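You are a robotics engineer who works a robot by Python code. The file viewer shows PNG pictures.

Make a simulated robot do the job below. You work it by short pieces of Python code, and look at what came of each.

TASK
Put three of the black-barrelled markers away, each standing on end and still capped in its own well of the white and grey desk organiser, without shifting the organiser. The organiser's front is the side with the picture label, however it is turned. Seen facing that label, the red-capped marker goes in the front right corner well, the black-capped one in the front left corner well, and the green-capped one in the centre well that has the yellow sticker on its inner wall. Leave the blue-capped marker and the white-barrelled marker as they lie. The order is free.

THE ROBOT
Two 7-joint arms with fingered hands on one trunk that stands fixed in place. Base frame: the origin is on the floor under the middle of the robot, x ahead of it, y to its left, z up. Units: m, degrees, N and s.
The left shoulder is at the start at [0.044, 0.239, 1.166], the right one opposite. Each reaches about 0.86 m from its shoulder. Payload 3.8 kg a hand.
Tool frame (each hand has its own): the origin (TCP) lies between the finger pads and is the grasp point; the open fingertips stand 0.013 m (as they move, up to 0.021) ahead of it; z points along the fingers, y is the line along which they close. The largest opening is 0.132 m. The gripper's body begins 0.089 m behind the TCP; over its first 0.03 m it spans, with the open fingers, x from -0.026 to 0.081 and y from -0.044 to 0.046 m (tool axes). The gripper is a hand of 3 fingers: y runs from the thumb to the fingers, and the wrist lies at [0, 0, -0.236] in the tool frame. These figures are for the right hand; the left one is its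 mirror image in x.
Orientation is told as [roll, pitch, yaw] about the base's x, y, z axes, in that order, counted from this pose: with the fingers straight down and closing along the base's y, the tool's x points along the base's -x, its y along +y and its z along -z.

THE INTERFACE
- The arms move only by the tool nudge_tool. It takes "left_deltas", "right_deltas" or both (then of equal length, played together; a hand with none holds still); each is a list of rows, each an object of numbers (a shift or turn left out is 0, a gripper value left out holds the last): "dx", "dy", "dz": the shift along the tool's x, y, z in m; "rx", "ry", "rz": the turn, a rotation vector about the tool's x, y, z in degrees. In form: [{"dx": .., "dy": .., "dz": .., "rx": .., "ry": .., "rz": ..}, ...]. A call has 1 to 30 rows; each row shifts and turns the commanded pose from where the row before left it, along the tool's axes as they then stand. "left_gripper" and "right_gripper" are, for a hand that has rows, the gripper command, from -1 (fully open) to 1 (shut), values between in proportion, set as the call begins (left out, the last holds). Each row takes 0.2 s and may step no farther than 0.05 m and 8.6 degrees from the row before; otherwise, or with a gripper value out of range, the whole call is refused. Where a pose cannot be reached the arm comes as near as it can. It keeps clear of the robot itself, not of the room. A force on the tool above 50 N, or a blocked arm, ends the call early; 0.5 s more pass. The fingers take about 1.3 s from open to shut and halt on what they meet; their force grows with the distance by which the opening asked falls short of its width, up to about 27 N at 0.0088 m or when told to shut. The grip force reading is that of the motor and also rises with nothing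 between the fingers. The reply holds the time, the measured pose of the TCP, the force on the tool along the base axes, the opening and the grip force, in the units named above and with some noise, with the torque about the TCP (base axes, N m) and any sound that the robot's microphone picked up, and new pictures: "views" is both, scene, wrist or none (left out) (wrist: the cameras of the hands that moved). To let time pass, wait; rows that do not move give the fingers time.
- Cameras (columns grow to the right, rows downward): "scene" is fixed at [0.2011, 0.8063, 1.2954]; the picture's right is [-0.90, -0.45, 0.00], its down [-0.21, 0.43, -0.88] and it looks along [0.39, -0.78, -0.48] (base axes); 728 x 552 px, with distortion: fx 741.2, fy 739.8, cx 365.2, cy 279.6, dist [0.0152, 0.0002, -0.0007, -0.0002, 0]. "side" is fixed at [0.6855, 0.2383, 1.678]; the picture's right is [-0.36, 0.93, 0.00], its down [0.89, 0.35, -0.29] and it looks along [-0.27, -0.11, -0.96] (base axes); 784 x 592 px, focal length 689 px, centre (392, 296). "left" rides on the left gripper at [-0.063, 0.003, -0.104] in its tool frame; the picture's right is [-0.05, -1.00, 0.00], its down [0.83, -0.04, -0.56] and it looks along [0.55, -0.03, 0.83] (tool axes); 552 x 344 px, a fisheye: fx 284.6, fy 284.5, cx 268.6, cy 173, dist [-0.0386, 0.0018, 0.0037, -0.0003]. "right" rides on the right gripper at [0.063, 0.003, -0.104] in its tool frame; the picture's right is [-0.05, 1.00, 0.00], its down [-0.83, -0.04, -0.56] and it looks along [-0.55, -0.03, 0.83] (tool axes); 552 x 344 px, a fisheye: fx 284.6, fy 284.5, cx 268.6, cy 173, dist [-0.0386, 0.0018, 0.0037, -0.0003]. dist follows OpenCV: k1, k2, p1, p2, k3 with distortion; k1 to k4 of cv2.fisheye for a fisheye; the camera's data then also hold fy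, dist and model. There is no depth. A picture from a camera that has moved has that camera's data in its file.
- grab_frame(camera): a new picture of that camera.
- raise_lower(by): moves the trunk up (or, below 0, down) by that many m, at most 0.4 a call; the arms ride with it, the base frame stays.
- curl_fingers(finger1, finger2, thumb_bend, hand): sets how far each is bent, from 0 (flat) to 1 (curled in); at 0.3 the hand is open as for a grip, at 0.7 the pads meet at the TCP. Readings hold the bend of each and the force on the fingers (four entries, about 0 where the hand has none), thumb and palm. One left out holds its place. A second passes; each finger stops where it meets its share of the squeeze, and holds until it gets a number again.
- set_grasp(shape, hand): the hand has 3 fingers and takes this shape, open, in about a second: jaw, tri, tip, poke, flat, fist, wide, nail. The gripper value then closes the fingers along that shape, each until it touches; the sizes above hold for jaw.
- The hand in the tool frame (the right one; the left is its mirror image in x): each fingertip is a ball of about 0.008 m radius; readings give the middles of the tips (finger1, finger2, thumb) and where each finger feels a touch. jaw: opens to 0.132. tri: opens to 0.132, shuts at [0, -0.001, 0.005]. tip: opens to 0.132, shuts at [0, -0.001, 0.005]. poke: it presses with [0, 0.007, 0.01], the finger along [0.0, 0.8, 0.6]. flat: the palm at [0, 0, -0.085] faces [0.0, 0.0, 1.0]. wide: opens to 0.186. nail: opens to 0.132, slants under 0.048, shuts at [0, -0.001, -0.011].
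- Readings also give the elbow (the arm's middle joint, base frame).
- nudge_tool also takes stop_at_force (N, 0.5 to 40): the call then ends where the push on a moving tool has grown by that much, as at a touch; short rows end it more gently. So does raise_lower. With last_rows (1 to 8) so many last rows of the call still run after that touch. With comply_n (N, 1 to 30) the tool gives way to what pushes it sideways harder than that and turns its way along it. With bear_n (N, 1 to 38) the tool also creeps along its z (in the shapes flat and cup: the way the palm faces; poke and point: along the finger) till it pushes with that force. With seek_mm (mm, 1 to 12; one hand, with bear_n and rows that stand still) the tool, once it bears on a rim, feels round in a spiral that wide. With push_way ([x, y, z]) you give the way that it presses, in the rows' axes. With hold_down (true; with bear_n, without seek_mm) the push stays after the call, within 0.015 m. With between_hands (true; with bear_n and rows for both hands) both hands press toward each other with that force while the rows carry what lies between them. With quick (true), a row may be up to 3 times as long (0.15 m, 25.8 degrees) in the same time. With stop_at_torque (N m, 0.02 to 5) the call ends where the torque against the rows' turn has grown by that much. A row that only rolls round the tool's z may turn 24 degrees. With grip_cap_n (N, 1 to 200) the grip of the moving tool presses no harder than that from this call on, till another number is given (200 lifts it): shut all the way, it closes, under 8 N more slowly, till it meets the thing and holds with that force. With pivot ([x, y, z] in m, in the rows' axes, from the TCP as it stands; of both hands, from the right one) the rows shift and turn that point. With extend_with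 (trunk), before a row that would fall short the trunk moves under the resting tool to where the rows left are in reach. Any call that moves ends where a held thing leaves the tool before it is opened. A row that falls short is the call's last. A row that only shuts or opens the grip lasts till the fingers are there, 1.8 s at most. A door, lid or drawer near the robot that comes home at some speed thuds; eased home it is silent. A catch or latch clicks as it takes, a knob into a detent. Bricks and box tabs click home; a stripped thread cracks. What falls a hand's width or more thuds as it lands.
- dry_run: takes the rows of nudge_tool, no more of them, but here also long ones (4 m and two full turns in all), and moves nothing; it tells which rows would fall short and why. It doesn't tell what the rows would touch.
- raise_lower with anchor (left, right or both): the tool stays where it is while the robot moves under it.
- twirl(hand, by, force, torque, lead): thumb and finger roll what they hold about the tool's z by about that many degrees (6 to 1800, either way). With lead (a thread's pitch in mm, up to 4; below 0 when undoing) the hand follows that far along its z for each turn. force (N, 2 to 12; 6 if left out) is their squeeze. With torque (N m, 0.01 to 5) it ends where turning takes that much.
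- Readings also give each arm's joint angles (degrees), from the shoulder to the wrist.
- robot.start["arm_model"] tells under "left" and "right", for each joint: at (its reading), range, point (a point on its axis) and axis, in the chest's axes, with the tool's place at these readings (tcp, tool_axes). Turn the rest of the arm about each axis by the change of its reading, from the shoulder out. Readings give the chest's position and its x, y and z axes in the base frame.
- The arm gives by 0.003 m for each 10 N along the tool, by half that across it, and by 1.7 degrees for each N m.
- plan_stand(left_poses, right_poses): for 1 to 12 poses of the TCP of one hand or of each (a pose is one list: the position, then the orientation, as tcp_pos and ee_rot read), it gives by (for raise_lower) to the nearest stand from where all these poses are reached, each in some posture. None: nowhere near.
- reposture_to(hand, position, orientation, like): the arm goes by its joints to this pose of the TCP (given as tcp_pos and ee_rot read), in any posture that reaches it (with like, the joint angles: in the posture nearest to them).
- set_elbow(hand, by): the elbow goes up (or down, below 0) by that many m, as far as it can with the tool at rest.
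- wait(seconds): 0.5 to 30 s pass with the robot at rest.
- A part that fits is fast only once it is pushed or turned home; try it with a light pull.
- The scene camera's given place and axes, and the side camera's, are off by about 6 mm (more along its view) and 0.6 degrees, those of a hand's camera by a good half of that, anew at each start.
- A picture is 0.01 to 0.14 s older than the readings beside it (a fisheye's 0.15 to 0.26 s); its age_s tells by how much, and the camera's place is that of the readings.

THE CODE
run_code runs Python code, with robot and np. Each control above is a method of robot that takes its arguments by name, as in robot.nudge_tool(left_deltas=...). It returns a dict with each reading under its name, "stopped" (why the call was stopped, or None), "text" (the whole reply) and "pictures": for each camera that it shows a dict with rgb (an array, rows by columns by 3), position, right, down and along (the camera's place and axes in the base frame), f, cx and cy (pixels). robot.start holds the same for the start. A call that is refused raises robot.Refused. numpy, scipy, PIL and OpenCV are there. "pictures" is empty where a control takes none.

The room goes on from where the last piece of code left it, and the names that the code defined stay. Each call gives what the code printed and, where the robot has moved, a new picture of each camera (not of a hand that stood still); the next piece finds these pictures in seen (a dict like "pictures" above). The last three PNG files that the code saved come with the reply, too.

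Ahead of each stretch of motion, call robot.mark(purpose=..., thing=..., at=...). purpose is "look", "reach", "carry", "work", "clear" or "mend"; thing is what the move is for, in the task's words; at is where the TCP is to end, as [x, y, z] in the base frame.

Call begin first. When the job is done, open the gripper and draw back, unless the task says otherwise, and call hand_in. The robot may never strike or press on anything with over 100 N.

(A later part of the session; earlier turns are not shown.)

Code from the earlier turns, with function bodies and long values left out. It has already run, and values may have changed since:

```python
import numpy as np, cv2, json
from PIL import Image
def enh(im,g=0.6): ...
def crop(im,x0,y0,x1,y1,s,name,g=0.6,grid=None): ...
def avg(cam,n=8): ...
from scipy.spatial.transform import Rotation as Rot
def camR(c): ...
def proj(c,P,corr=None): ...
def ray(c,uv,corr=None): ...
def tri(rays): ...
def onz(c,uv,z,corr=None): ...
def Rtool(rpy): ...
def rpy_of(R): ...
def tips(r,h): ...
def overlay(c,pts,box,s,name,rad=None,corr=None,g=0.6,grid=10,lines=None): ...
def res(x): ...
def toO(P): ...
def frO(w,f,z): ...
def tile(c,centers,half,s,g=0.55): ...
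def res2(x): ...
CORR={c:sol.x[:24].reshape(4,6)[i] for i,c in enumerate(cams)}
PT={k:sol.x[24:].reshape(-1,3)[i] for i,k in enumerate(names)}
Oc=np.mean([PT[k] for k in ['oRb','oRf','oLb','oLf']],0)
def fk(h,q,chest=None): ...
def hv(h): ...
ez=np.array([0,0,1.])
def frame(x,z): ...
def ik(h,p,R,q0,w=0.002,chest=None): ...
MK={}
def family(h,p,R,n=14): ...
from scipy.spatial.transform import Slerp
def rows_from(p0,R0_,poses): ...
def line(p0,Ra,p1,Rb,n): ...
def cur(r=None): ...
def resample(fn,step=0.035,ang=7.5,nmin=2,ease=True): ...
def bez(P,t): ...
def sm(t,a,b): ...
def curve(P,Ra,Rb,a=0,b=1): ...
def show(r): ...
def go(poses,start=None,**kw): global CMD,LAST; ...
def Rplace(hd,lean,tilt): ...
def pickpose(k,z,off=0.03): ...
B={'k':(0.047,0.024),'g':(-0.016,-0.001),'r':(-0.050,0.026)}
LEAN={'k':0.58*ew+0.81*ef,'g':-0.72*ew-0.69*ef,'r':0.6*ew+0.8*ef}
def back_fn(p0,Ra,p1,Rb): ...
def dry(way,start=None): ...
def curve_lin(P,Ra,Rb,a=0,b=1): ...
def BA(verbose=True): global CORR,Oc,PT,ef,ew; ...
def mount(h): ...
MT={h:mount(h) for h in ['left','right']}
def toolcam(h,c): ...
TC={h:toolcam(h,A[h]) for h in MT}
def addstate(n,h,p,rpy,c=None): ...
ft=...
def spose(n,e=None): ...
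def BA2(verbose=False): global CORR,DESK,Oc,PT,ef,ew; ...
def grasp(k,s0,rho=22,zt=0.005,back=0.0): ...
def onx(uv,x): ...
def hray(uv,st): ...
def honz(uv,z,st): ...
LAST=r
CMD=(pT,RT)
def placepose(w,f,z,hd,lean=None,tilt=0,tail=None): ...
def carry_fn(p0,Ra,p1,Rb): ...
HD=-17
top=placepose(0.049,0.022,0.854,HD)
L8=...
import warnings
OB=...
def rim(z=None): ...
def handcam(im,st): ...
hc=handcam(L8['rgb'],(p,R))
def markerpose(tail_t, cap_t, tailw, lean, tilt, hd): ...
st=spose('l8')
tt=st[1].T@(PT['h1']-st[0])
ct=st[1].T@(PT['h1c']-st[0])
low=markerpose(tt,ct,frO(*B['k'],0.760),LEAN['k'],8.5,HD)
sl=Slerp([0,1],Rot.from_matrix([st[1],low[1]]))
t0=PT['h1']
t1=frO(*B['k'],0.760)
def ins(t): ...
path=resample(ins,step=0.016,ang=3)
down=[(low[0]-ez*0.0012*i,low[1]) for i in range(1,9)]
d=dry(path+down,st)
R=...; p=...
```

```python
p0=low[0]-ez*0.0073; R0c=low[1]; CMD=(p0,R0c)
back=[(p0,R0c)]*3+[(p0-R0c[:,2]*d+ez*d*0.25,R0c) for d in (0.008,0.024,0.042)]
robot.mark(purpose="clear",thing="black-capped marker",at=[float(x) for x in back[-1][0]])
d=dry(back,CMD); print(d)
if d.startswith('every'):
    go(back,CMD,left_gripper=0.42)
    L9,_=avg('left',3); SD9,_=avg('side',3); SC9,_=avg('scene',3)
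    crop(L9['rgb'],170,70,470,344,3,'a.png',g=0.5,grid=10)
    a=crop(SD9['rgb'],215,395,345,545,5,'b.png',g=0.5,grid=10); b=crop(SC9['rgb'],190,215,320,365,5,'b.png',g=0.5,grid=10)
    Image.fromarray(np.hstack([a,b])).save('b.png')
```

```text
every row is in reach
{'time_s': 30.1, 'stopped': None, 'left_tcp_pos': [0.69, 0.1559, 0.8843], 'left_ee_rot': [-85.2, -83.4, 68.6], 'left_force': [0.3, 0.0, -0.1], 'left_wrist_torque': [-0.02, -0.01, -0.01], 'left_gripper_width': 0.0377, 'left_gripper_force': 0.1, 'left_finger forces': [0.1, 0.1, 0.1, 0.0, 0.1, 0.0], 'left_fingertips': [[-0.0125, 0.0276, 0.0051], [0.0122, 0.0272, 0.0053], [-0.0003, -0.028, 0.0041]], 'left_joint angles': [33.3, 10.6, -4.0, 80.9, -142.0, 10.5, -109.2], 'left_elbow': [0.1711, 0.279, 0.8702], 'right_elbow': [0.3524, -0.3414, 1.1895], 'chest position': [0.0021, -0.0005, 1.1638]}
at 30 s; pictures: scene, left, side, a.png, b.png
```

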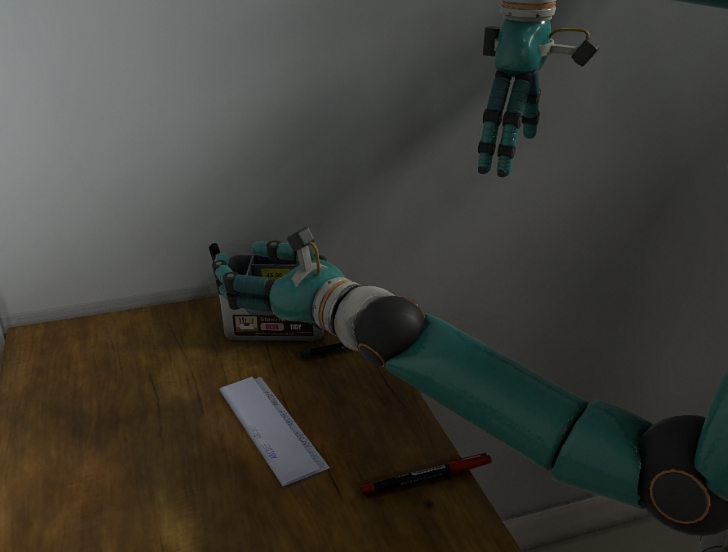

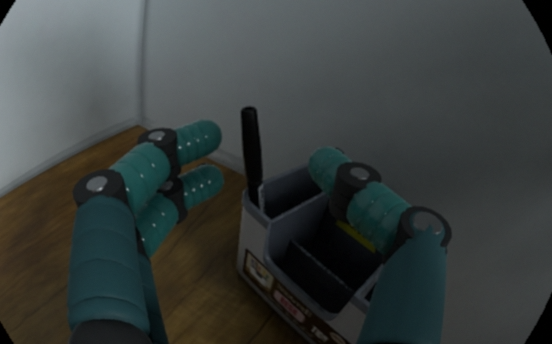

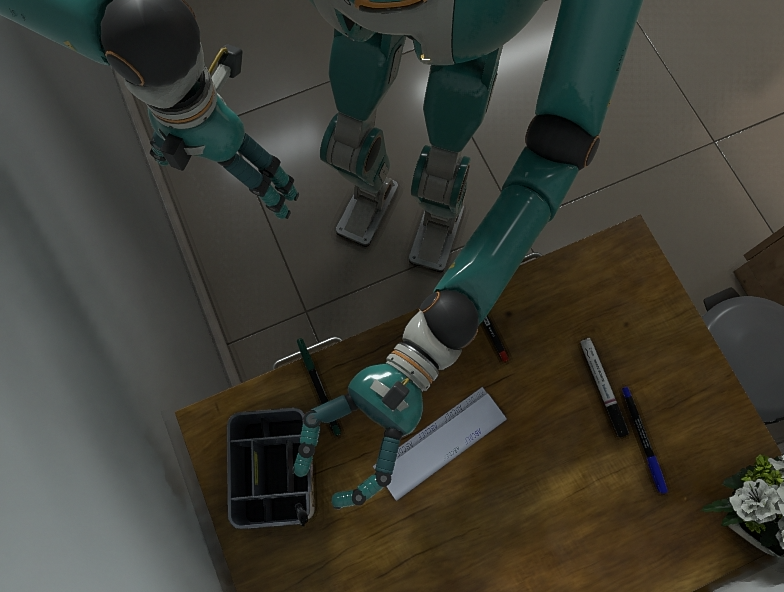

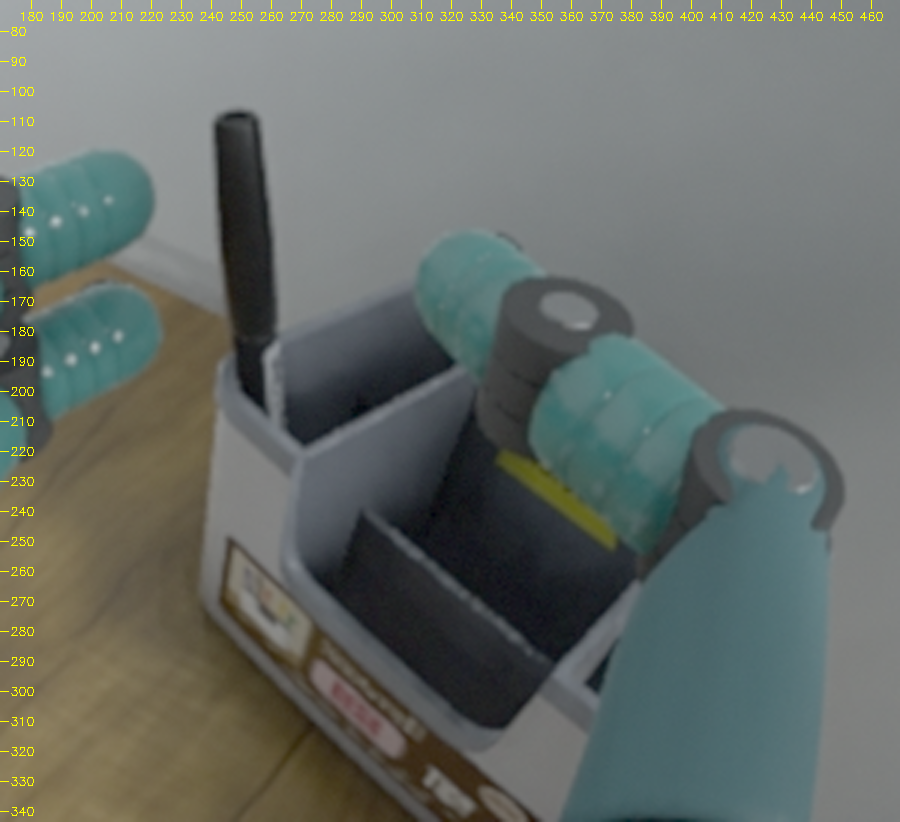

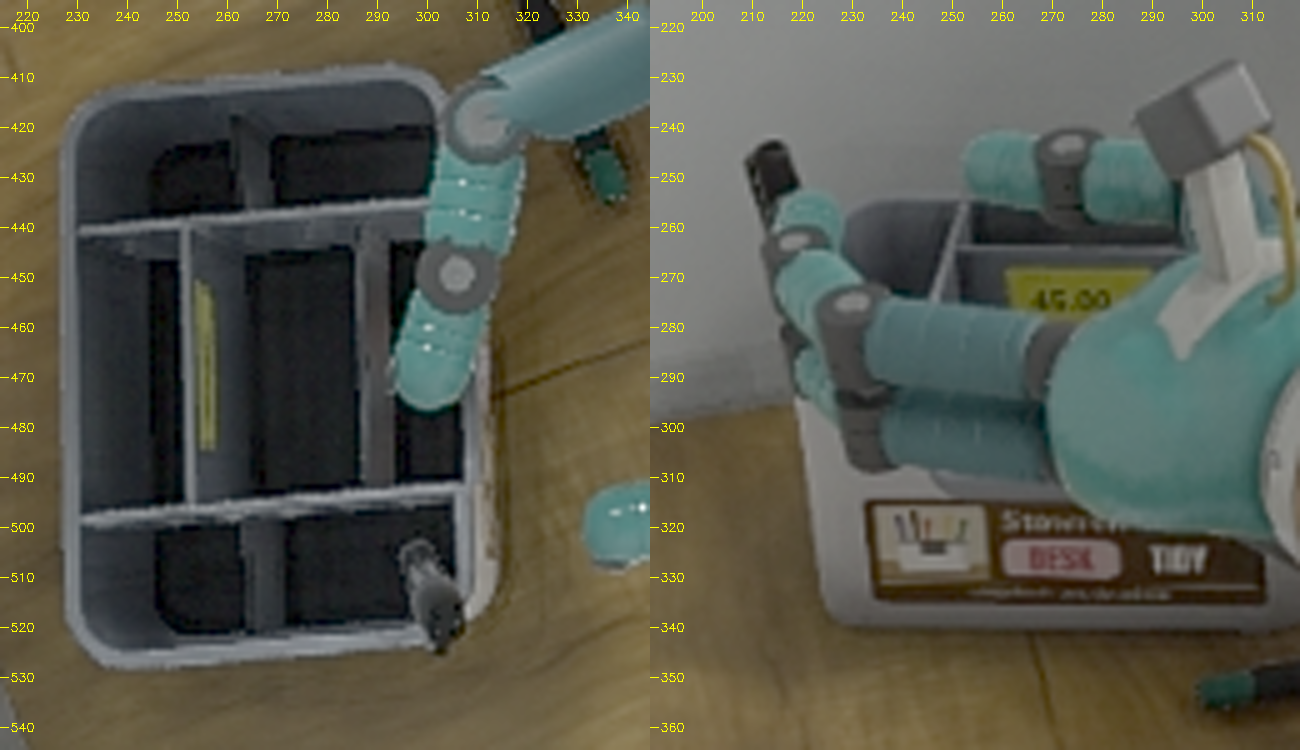

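```python
HP=[((x,y,z),r_) for x in(-0.012,0.012) for (y,z,r_) in[(0.025,0.005,0.009),(0.038,-0.015,0.012),(0.047,-0.047,0.013),(0.03,-0.09,0.016)]]+[((0,y,z),r_) for (y,z,r_) in[(-0.026,0.005,0.009),(-0.036,-0.019,0.013),(-0.052,-0.049,0.015),(-0.025,-0.1,0.028),(0.02,-0.11,0.028),(0,-0.16,0.04),(0,-0.2,0.045),(0,-0.236,0.05)]]+[((-0.07,0,-0.112),0.022),((0.04,0,-0.125),0.018),((0.04,0,-0.15),0.018)]
HPp=np.array([a for a,b in HP]); HPr=np.array([b for a,b in HP])
pr,Rr=spose('r0')
RP=[(pr+Rr@np.array(a),b) for a,b in [((x,y,z),0.012) for x in(-0.012,0.012) for y,z in[(0.074,0.005),(0.068,-0.02),(0.055,-0.05),(0.04,-0.08)]]+[((0,0,-0.11),0.047),((0,0,-0.17),0.045),((-0.04,0,-0.14),0.025),((0,0,-0.236),0.05)]]
STAND=[(frO(0.047,0.024,0.753),frO(0.066,0.047,0.893))]
def segd(X,a,b):
    t=np.clip((X-a)@(b-a)/((b-a)@(b-a)),0,1); return np.linalg.norm(X-a-t[:,None]*(b-a),axis=1)
def clear(path,tail=None):
    o=r_=m=dk=1
    for p,R in path:
        X=p+HPp@R.T; rad=HPr
        if tail is not None: X=np.vstack([X,p+np.outer(np.linspace(0.3,1,5),R@tail)]); rad=np.r_[HPr,[0.005]*5]
        Q=np.array([toO(x) for x in X]); d=np.linalg.norm(np.maximum(np.abs(Q-[0,0,0.79])-[0.069,0.049,0.043],0),axis=1)-rad; o=min(o,d.min())
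        for c,b in RP: r_=min(r_,(np.linalg.norm(X-c,axis=1)-rad-b).min())
        for a,b in STAND: m=min(m,(segd(X,a,b)-rad-0.006).min())
        dk=min(dk,(X[:,2]-rad-DESK).min())
    return dict(organiser=round(o,3),right_hand=round(r_,3),standing=round(m,3),desk=round(dk,3))
def grasp(k,s0,rho=8,zt=0.0055,back=0.0):
    u=MK[k]['u']; side=np.array([u[1],-u[0],0]); R=frame(u,-ez*np.cos(np.radians(rho))+side*np.sin(np.radians(rho)))
    m=MK[k]['cap']+s0*u; m[2]=0.7561
    return m-(zt+back)*R[:,2]+0.0005*R[:,1],R
pp,Rg=grasp('g',0.0155,back=0.026); pg,_=grasp('g',0.0155)
p0,Ra=CMD
fn=curve_lin([p0,p0+[-0.07,0.0,0.0],pp+[0.0,0.04,0.06],pp],Ra,Rg,0.0,0.93)
path=resample(fn,step=0.03,ang=7.8); print(len(path),clear(path),dry(path+[(pg,Rg)],CMD))
for rho in (8,12):
  for extra in (-2,-4,-6):
    p,R=grasp('g',0.0155,rho=rho); print(rho,extra,dry(path+[(p,Rot.from_euler('z',extra,degrees=True).as_matrix()@R)],CMD))
```

```text
20 {'organiser': np.float64(0.018), 'right_hand': np.float64(0.031), 'standing': np.float64(0.031), 'desk': np.float64(0.019)} every row is in reach
8 -2 every row is in reach
8 -4 every row is in reach
8 -6 every row is in reach
12 -2 every row is in reach
12 -4 every row is in reach
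12 -6 every row is in reach
at 30 s; pictures: scene, side
```

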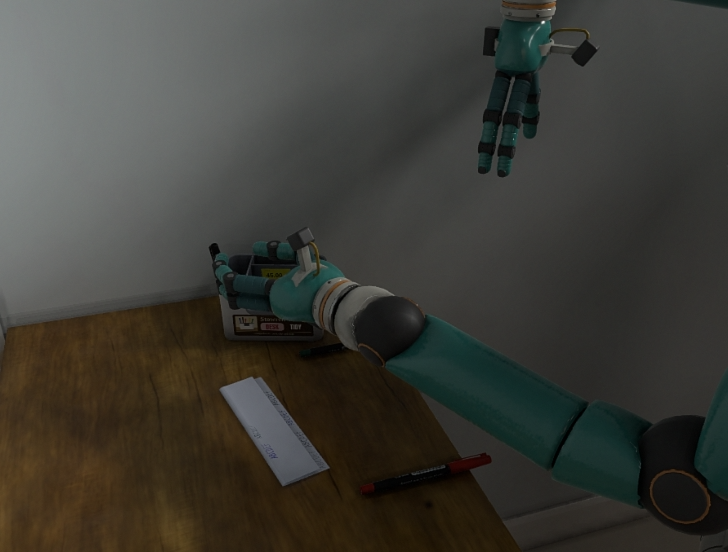

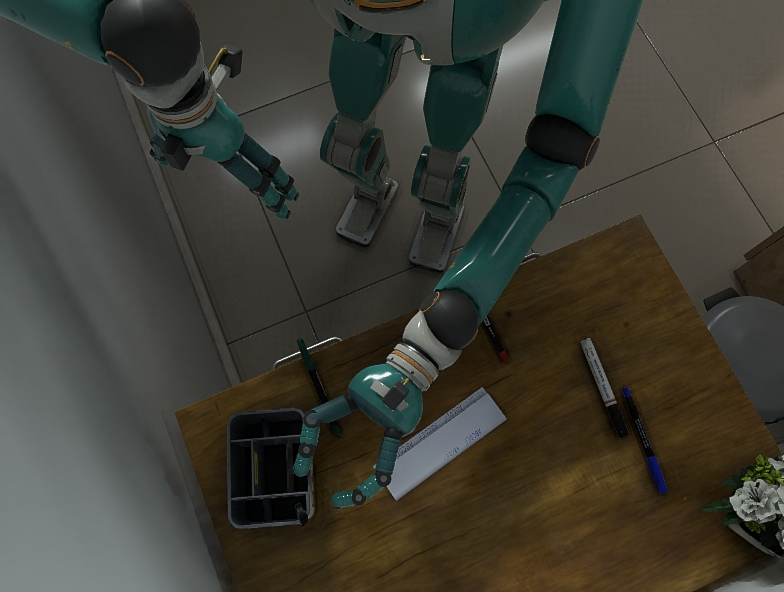

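```python
fn=curve_lin([p0,p0+[-0.085,0.01,0.015],pp+[0.0,0.045,0.07],pp],Ra,Rg,0.0,0.93)
path=resample(fn,step=0.03,ang=7.8); cl=clear(path); d=dry(path+[(pg,Rg)],CMD); print(len(path),cl,d)
if d.startswith('every') and cl['organiser']>0.02 and cl['right_hand']>0.025:
    robot.mark(purpose="reach",thing="green-capped marker",at=[float(x) for x in pg])
    go(path,CMD,left_gripper=0.68); print(CMD[0])
    L10,_=avg('left',5); SC10,_=avg('scene',3)
    crop(L10['rgb'],150,70,400,300,5,'a.png',g=0.5,grid=10)
    crop(SC10['rgb'],190,225,440,380,5,'b.png',g=0.5,grid=10)
    crop(L10['rgb'],0,70,552,344,2,'c.png',g=0.5,grid=20)
```

```text
20 {'organiser': np.float64(0.026), 'right_hand': np.float64(0.031), 'standing': np.float64(0.032), 'desk': np.float64(0.019)} every row is in reach
{'time_s': 34.6, 'stopped': None, 'left_tcp_pos': [0.5361, 0.0525, 0.7872], 'left_ee_rot': [7.7, 0.2, -135.3], 'left_force': [0.4, 0.0, -0.1], 'left_wrist_torque': [0.0, -0.02, 0.01], 'left_gripper_width': 0.0204, 'left_gripper_force': 0.1, 'left_finger forces': [0.0, 0.1, 0.1, 0.1, 0.1, 0.0], 'left_fingertips': [[-0.0115, 0.0179, 0.0052], [0.0126, 0.0194, 0.0067], [0.0006, -0.0202, 0.0042]], 'left_joint angles': [79.1, 33.7, -70.4, 78.3, -108.6, 74.8, -164.7], 'left_elbow': [0.3431, 0.3152, 1.0687], 'right_elbow': [0.3524, -0.3414, 1.1895], 'chest position': [0.0021, -0.0005, 1.1638]}
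[0.53656851 0.05077548 0.78736303]
at 35 s; pictures: scene, left, side, a.png, b.png, c.png
```

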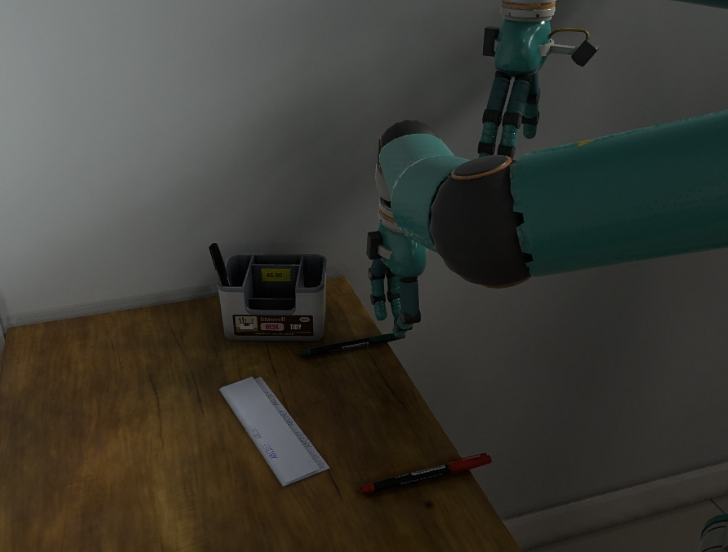

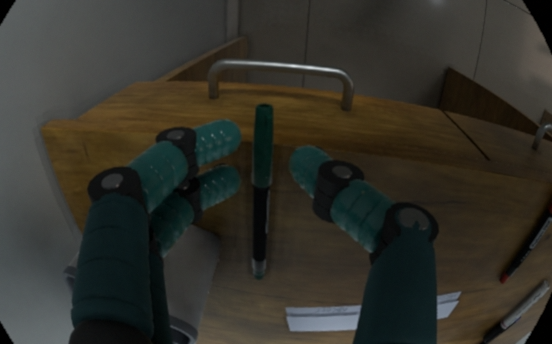

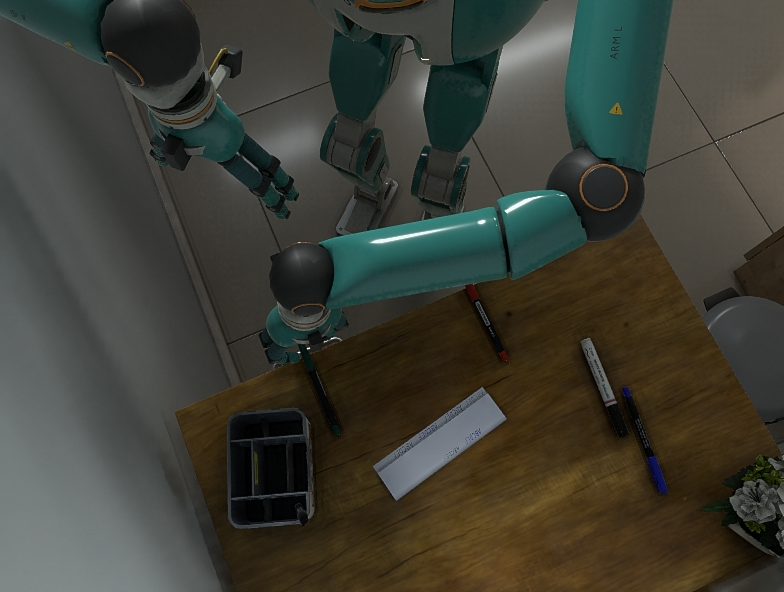

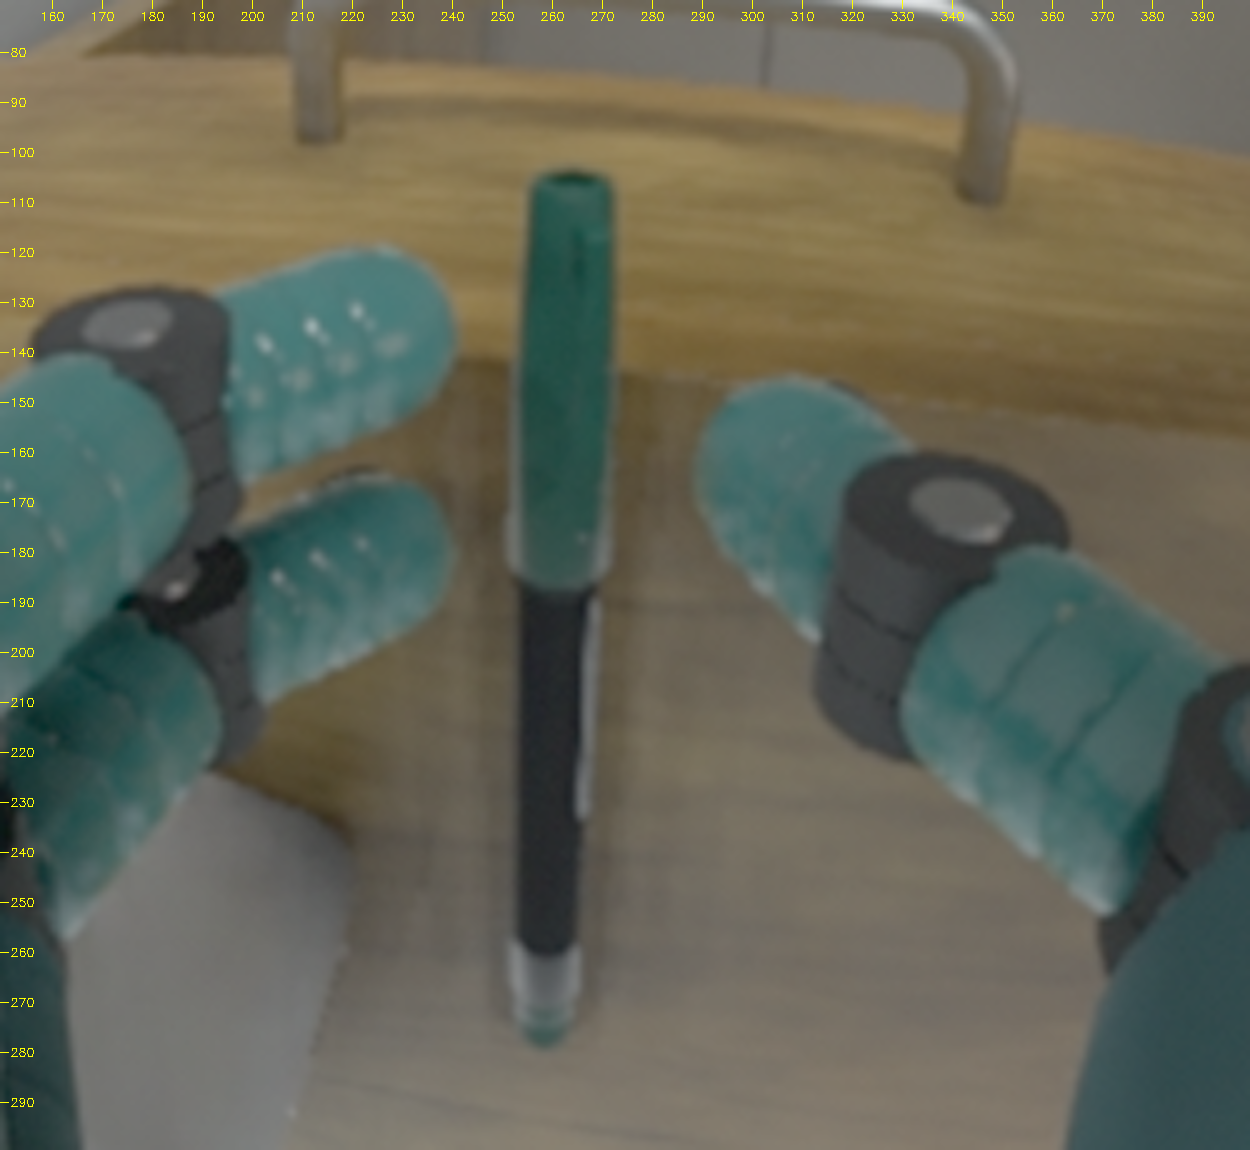

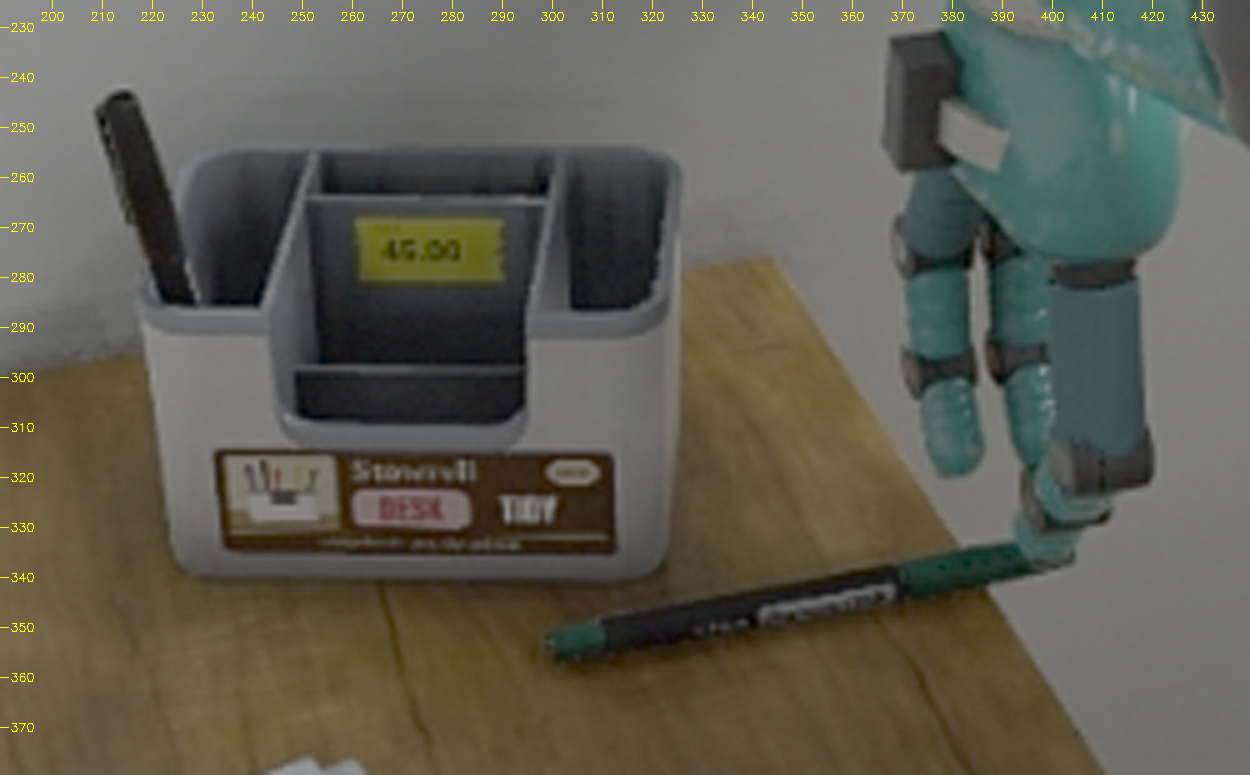

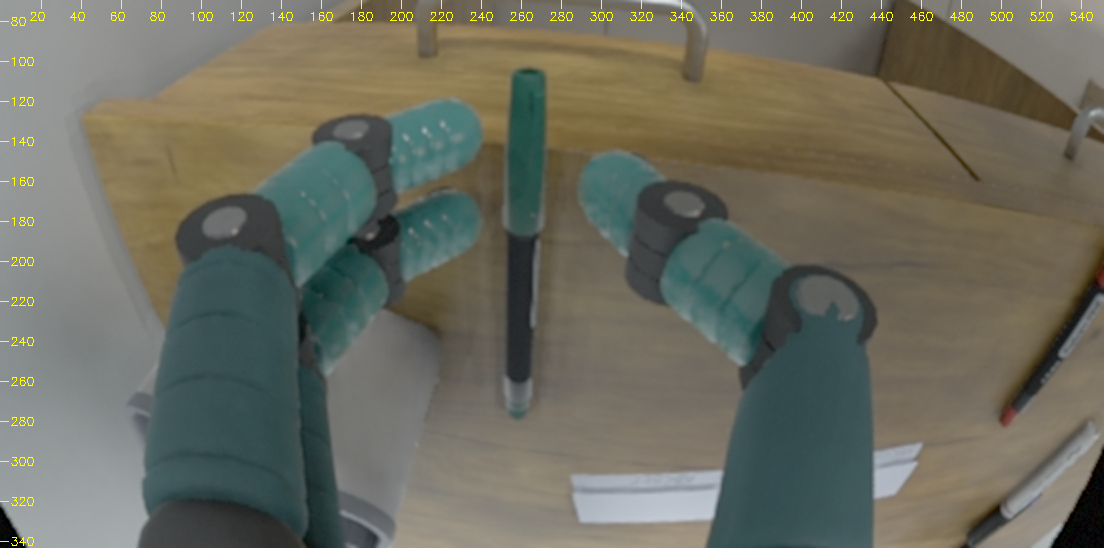

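```python
addstate('l10','left',LAST['left_tcp_pos'],LAST['left_ee_rot'],L10); ft['l10']=np.array(LAST['left_fingertips'])
for k,uv in dict(gcap=(264,105),gtail=(258.3,276.3),p3=(285,307),p1=(460.3,290.7),rtail=(502,280.7)).items(): OB.append(('left','l10','pt',k,uv))
for j,uv in enumerate([(223,136.3),(224,180.5),(307.5,163.3)]): OB.append(('left','l10','tool',('l10',ft['l10'][j]),uv))
OB.append(('scene',None,'tool',('l10',ft['l10'][1]),(380,313.8)))
BA2()
st=spose('l10'); p,R=st; print('true-cmd',(p-CMD[0]).round(4))
for k in ['gcap','gtail']: print(k,(R.T@(PT[k]-p)).round(4))
for uv in [(246,141.3),(282,144.3),(370,153.3)]: e=honz(uv,DESK,st); print('edge',(R.T@(e-p)).round(4),'overhang',((e-MK['g']['cap'])@MK['g']['u']).round(4))
print('cap joint',(honz((261.5,184),0.7561,st)-MK['g']['cap'])@MK['g']['u'])
print('tips px',proj(TC['left'],ft['l10'],CORR['left']).round(1))
```

```text
l0 true-read [ 0.4  0.7 -1. ] [0.07 0.28 0.02] cam-read [ 1.6  1.2 -1.8]
r0 true-read [-0.5 -0.6 -0.8] [-0.03 -0.07  0.09] cam-read [-0.7  0.1 -1.3]
l1 true-read [-0.2  0.6  0.1] [-0. -0. -0.] cam-read [ 0.2 -0.3 -0.7]
l3 true-read [ 0.2 -0.3 -0.9] [-0.08  0.12 -0.02] cam-read [ 2.4 -0.   1. ]
l4 true-read [0.9 0.5 0.3] [-0.01 -0.03 -0.01] cam-read [ 0.9 -0.3  0.1]
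l8 true-read [ 1.1 -0.3  0.6] [-0.05 -0.05 -0.  ] cam-read [1.2 0.4 0.8]
l10 true-read [ 0.6 -0.3  0.4] [-0.02 -0.03 -0.06] cam-read [ 1.3 -1.3  0.1]
side [ 0.1 -3.6 -8.7] [0.17 0.1  0.17]
scene [-0.3 -3.6  8.4] [0.11 0.14 0.22]
right [-0.5  2.4  2.1] [ 0.3  -0.06 -0.11]
left [ 1.9 -3.1 -1.4] [-0.06  0.15 -0.31]
Oc [0.6997 0.0816 0.8325] desk 0.7502
k [0.403  0.1459 0.7558] [0.5047 0.2453 0.7552] 0.1421 44.3
r [0.3521 0.213  0.756 ] [0.4528 0.314  0.7551] 0.1427 45.1
g [0.5285 0.0367 0.7556] [0.6304 0.1375 0.7551] 0.1434 44.7
true-cmd [0.0002 0.0014 0.0002]
gcap [-0.0168  0.0009  0.0324]
gtail [0.1265 0.0006 0.0334]
edge [0.0078 0.0104 0.0391] overhang 0.0246
edge [ 0.0073 -0.0098  0.0364] overhang 0.0242
edge [ 0.0062 -0.0596  0.0296] overhang 0.0232
cap joint 0.04869929214430234
tips px [[223.6 137.2]
 [222.7 180.8]
 [308.9 165.8]]
at 35 s; pictures: none, as the robot has not moved
```

```python
def grasp(k,s0,rho=14,zt=0.0045,back=0.0):
    u=MK[k]['u']; side=np.array([u[1],-u[0],0]); R=frame(u,-ez*np.cos(np.radians(rho))+side*np.sin(np.radians(rho)))
    m=MK[k]['cap']+s0*u; m[2]=MK[k]['cap'][2]
    return m-(zt+back)*R[:,2]+0.0005*R[:,1],R
pg,Rg=grasp('g',0.016)
path=[grasp('g',0.016,rho=rho,back=b) for rho,b in [(10.5,0.02),(13,0.011),(14,0.005),(14,0.002),(14,0.0)]]
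d=dry(path,st); print(d,clear(path))
if d.startswith('every'):
    r=go(path,st,stop_at_force=3); print(CMD[0])
    L11,_=avg('left',4); SC11,_=avg('scene',3)
    pts=[Rg.T@(PT[k]-pg) for k in ['gcap','gtail']]; print(np.round(pts,4))
    c=dict(TC['left']); c['rgb']=L11['rgb']
    overlay(c,pts+[np.array(t) for t in r['left_fingertips']],(170,100,380,330),4,'a.png',corr=CORR['left'],g=0.5)
    crop(SC11['rgb'],350,280,440,370,9,'b.png',g=0.45,grid=10)
```

```text
every row is in reach {'organiser': np.float64(0.054), 'right_hand': np.float64(0.029), 'standing': np.float64(0.168), 'desk': np.float64(-0.01)}
{'time_s': 36.2, 'stopped': None, 'left_tcp_pos': [0.5387, 0.0476, 0.7613], 'left_ee_rot': [14.1, -0.2, -135.4], 'left_force': [-0.1, 0.8, -0.5], 'left_wrist_torque': [0.02, 0.0, -0.01], 'left_gripper_width': 0.0204, 'left_gripper_force': 0.0, 'left_finger forces': [0.1, 0.1, 0.1, 0.1, 0.0, 0.0], 'left_fingertips': [[-0.0115, 0.0179, 0.0052], [0.0126, 0.0194, 0.0067], [0.0006, -0.0202, 0.0042]], 'left_joint angles': [74.8, 35.0, -70.7, 80.7, -113.5, 66.5, -163.5], 'left_elbow': [0.3316, 0.3303, 1.0521], 'right_elbow': [0.3524, -0.3414, 1.1895], 'chest position': [0.0021, -0.0005, 1.1637]}
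[0.53947573 0.04835603 0.76007488]
[[-0.016  -0.0005  0.0045]
 [ 0.1274 -0.0006  0.005 ]]
at 36 s; pictures: scene, left, side, a.png, b.png
```

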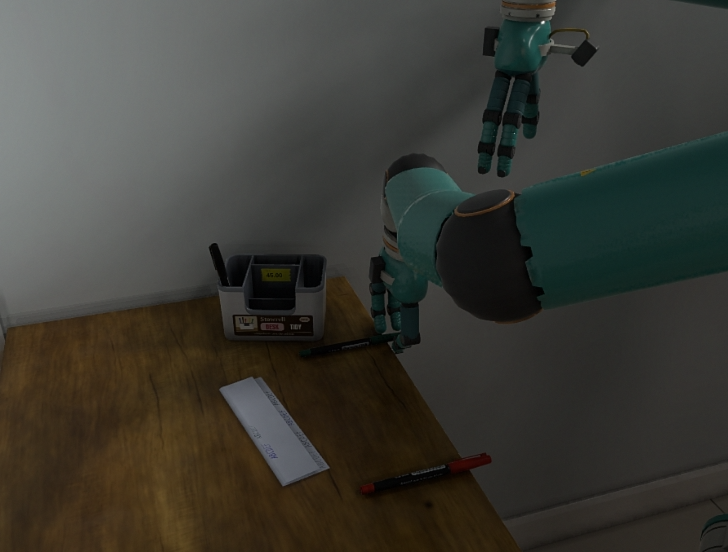

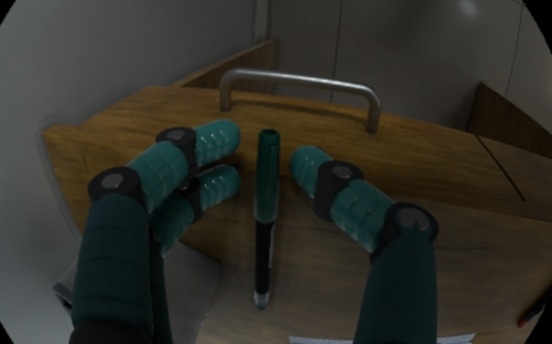

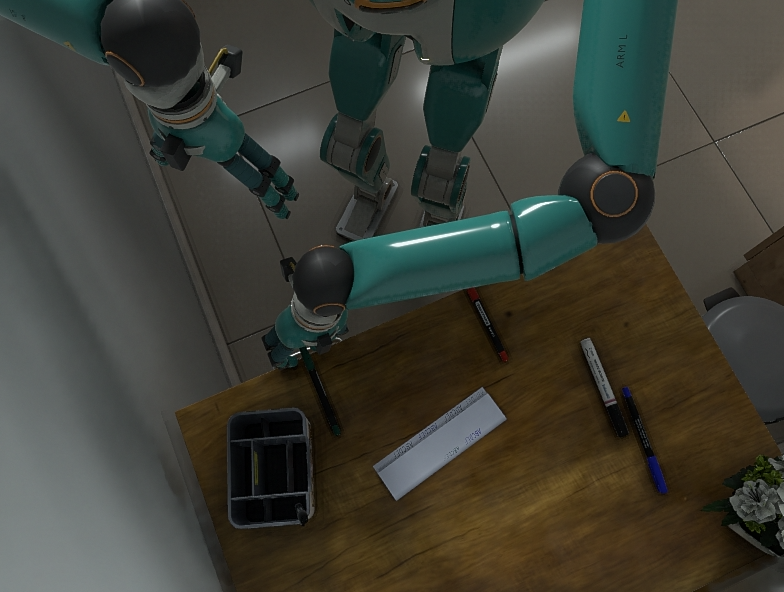

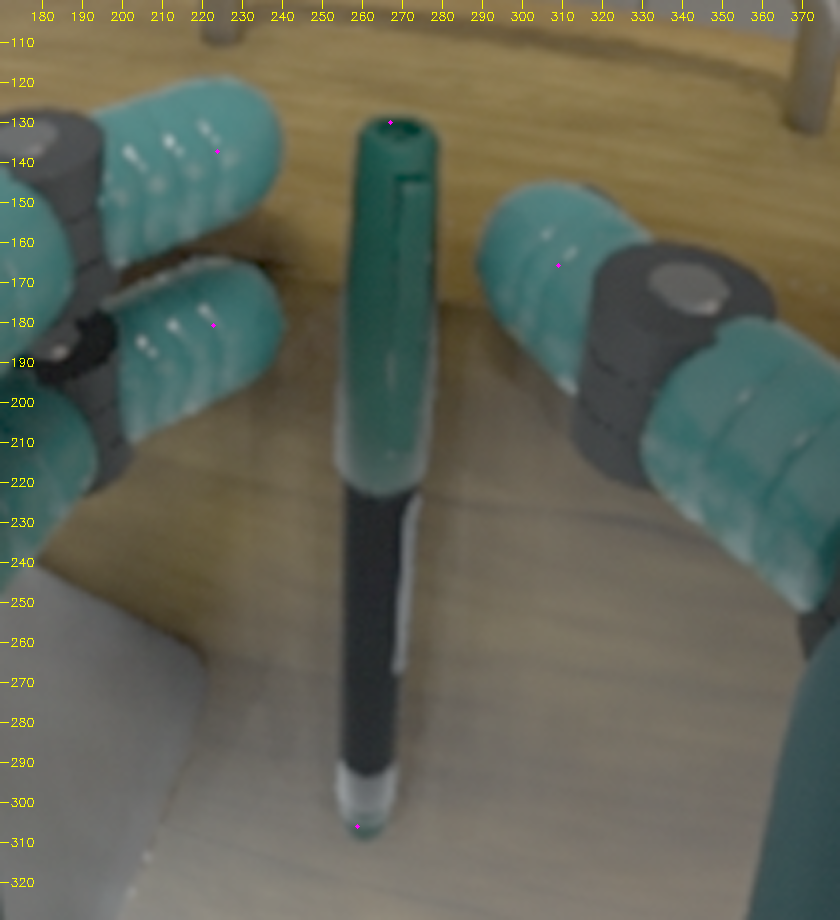

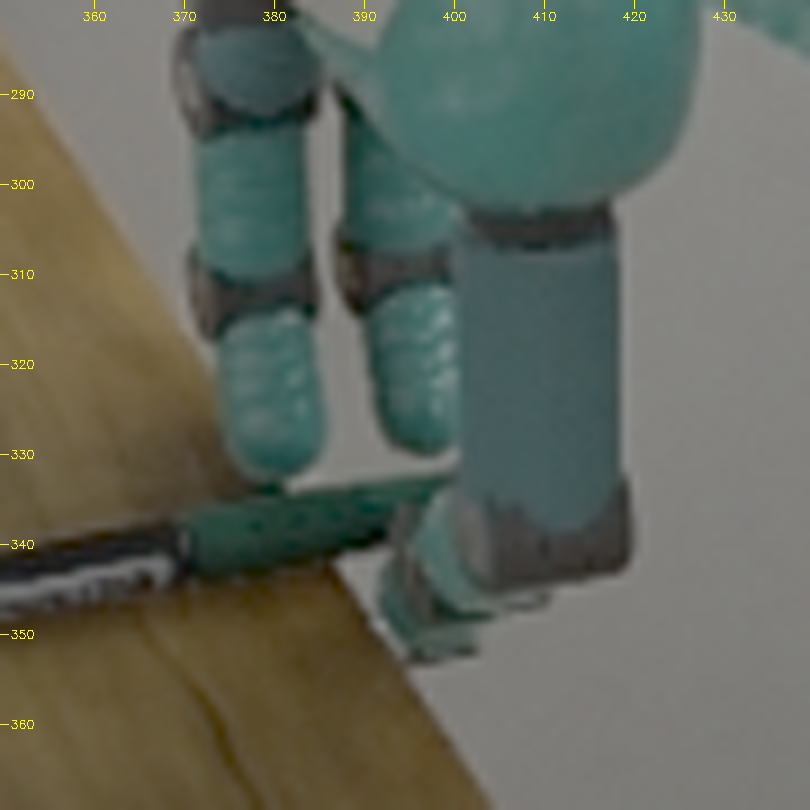

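```python
r=robot.nudge_tool(left_deltas=[dict(dx=0.0007),dict(dz=0.0),dict(dz=0.0)],left_gripper=1.0,grip_cap_n=12); LAST=r; show(r); print(r.get('left_touch'))
CMD=(pg+0.0007*Rg[:,0],Rg)
L12,_=avg('left',3)
crop(L12['rgb'],170,100,380,330,4,'a.png',g=0.5,grid=10)
```

```text
{'time_s': 37.5, 'stopped': None, 'left_tcp_pos': [0.5393, 0.048, 0.7617], 'left_ee_rot': [14.3, -0.1, -135.4], 'left_force': [0.9, -1.2, 2.8], 'left_wrist_torque': [-0.06, -0.09, -0.01], 'left_gripper_width': 0.0056, 'left_gripper_force': 12.1, 'left_finger forces': [5.5, 7.4, 0.0, 0.0, 10.3, 0.0], 'left_fingertips': [[-0.0121, 0.0101, 0.0049], [0.0116, 0.0117, 0.0065], [0.0007, -0.0121, 0.004]], 'left_joint angles': [74.8, 35.2, -70.6, 80.8, -113.5, 66.4, -163.6], 'left_elbow': [0.3312, 0.3295, 1.0487], 'right_elbow': [0.3517, -0.3416, 1.1874], 'chest position': [0.0019, -0.0006, 1.1637]}
[[-0.011, 0.0033, 0.0052], [0.011, 0.0086, 0.009], [0.0002, -0.0052, 0.0054]]
at 37 s; pictures: scene, left, side, a.png
```

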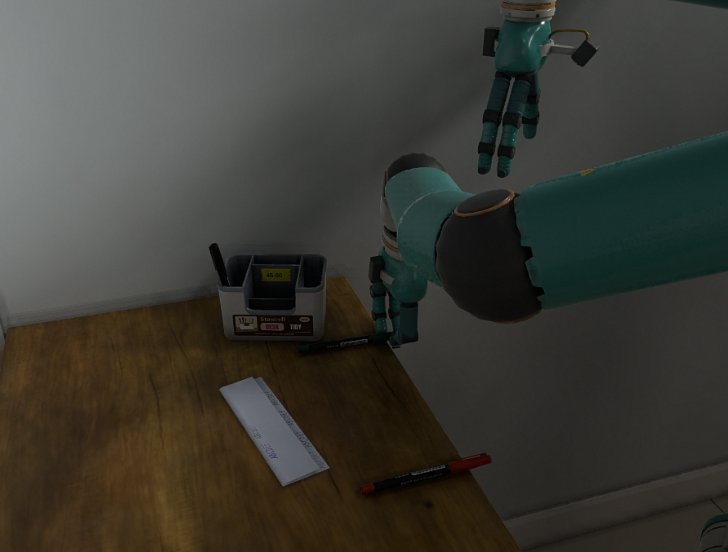

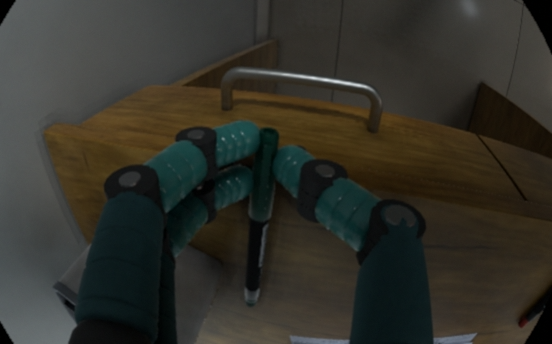

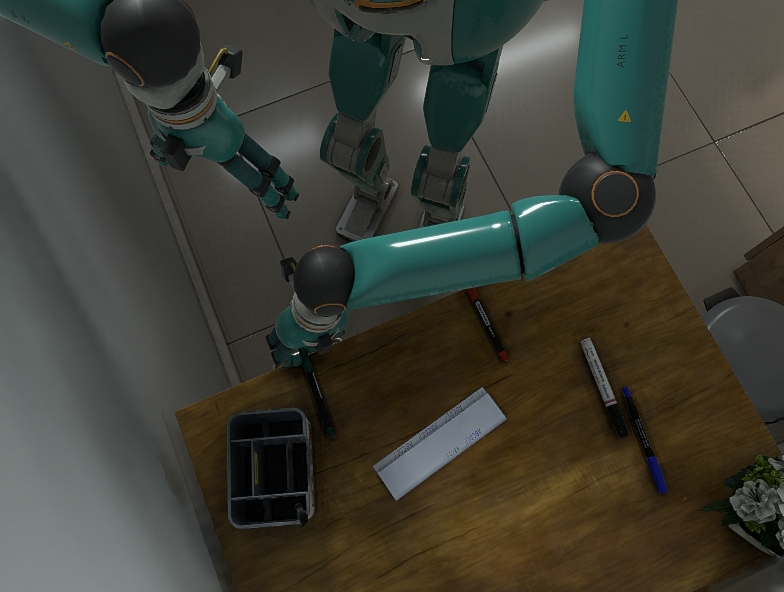

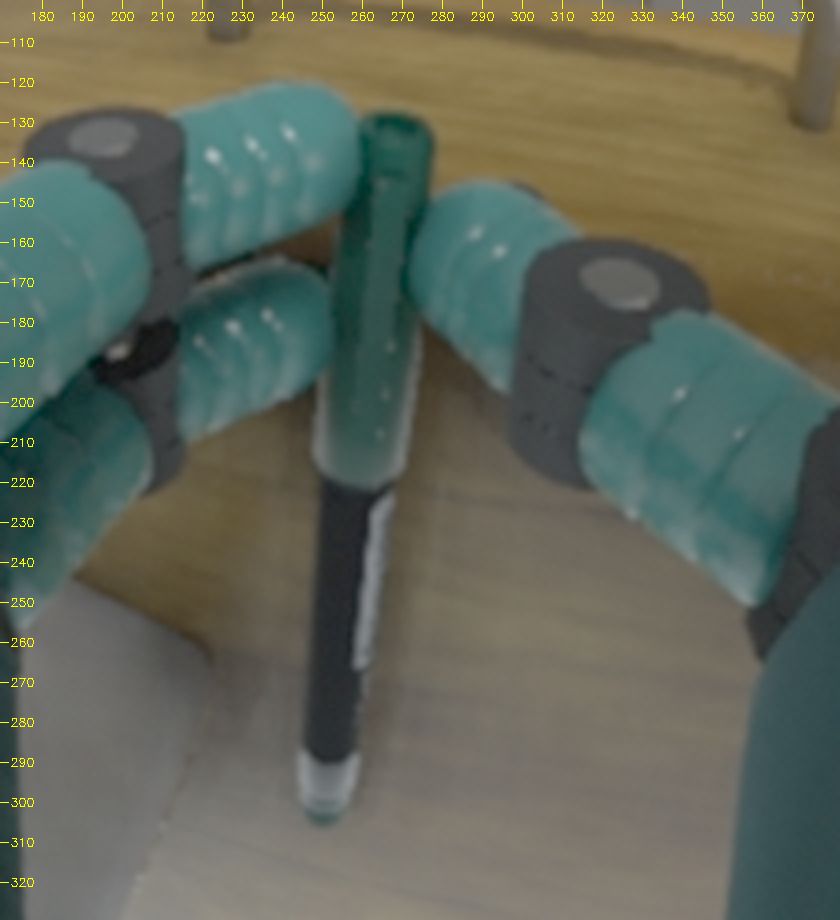

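```python
robot.mark(purpose="carry",thing="green-capped marker",at=[float(x) for x in frO(*B['g'],0.88)])
p0,Ra=CMD; lf=hv(120)
path=[(p0+ez*z+lf*s,Ra) for z,s in ((0.005,0),(0.014,0.001),(0.026,0.005),(0.036,0.011))]
d=dry(path,CMD); print(d,clear(path[1:]))
go(path,CMD); print(LAST.get('left_touch'))
L13,_=avg('left',4); SC13,_=avg('scene',3); SD13,_=avg('side',3)
a=crop(L12['rgb'],210,100,320,320,4,'a.png',g=0.5,grid=10); b=crop(L13['rgb'],210,100,320,320,4,'a.png',g=0.5,grid=10)
Image.fromarray(np.hstack([a,b])).save('a.png')
a=crop(SC13['rgb'],280,280,420,370,6,'b.png',g=0.5,grid=10); b=crop(SD13['rgb'],260,360,400,450,6,'b.png',g=0.5,grid=10)
Image.fromarray(np.vstack([a,b])).save('b.png')
```

```text
every row is in reach {'organiser': np.float64(0.054), 'right_hand': np.float64(0.03), 'standing': np.float64(0.17), 'desk': np.float64(0.004)}
{'time_s': 38.7, 'stopped': None, 'left_tcp_pos': [0.5359, 0.0561, 0.7962], 'left_ee_rot': [14.1, -0.1, -135.3], 'left_force': [-0.6, 0.4, 0.1], 'left_wrist_torque': [0.02, 0.04, -0.01], 'left_gripper_width': 0.0056, 'left_gripper_force': 11.9, 'left_finger forces': [5.8, 5.4, 0.1, 0.1, 11.0, 0.0], 'left_fingertips': [[-0.0121, 0.0101, 0.0049], [0.0116, 0.0117, 0.0065], [0.0007, -0.0121, 0.004]], 'left_joint angles': [76.7, 39.0, -69.3, 86.5, -111.3, 69.8, -161.8], 'left_elbow': [0.334, 0.345, 1.0713], 'right_elbow': [0.3498, -0.3415, 1.1872], 'chest position': [0.0019, -0.0004, 1.1638]}
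[[-0.0114, 0.004, 0.0044], [0.0124, 0.0057, 0.0047], [0.0002, -0.0053, 0.0049]]
at 39 s; pictures: scene, left, side, a.png, b.png
```

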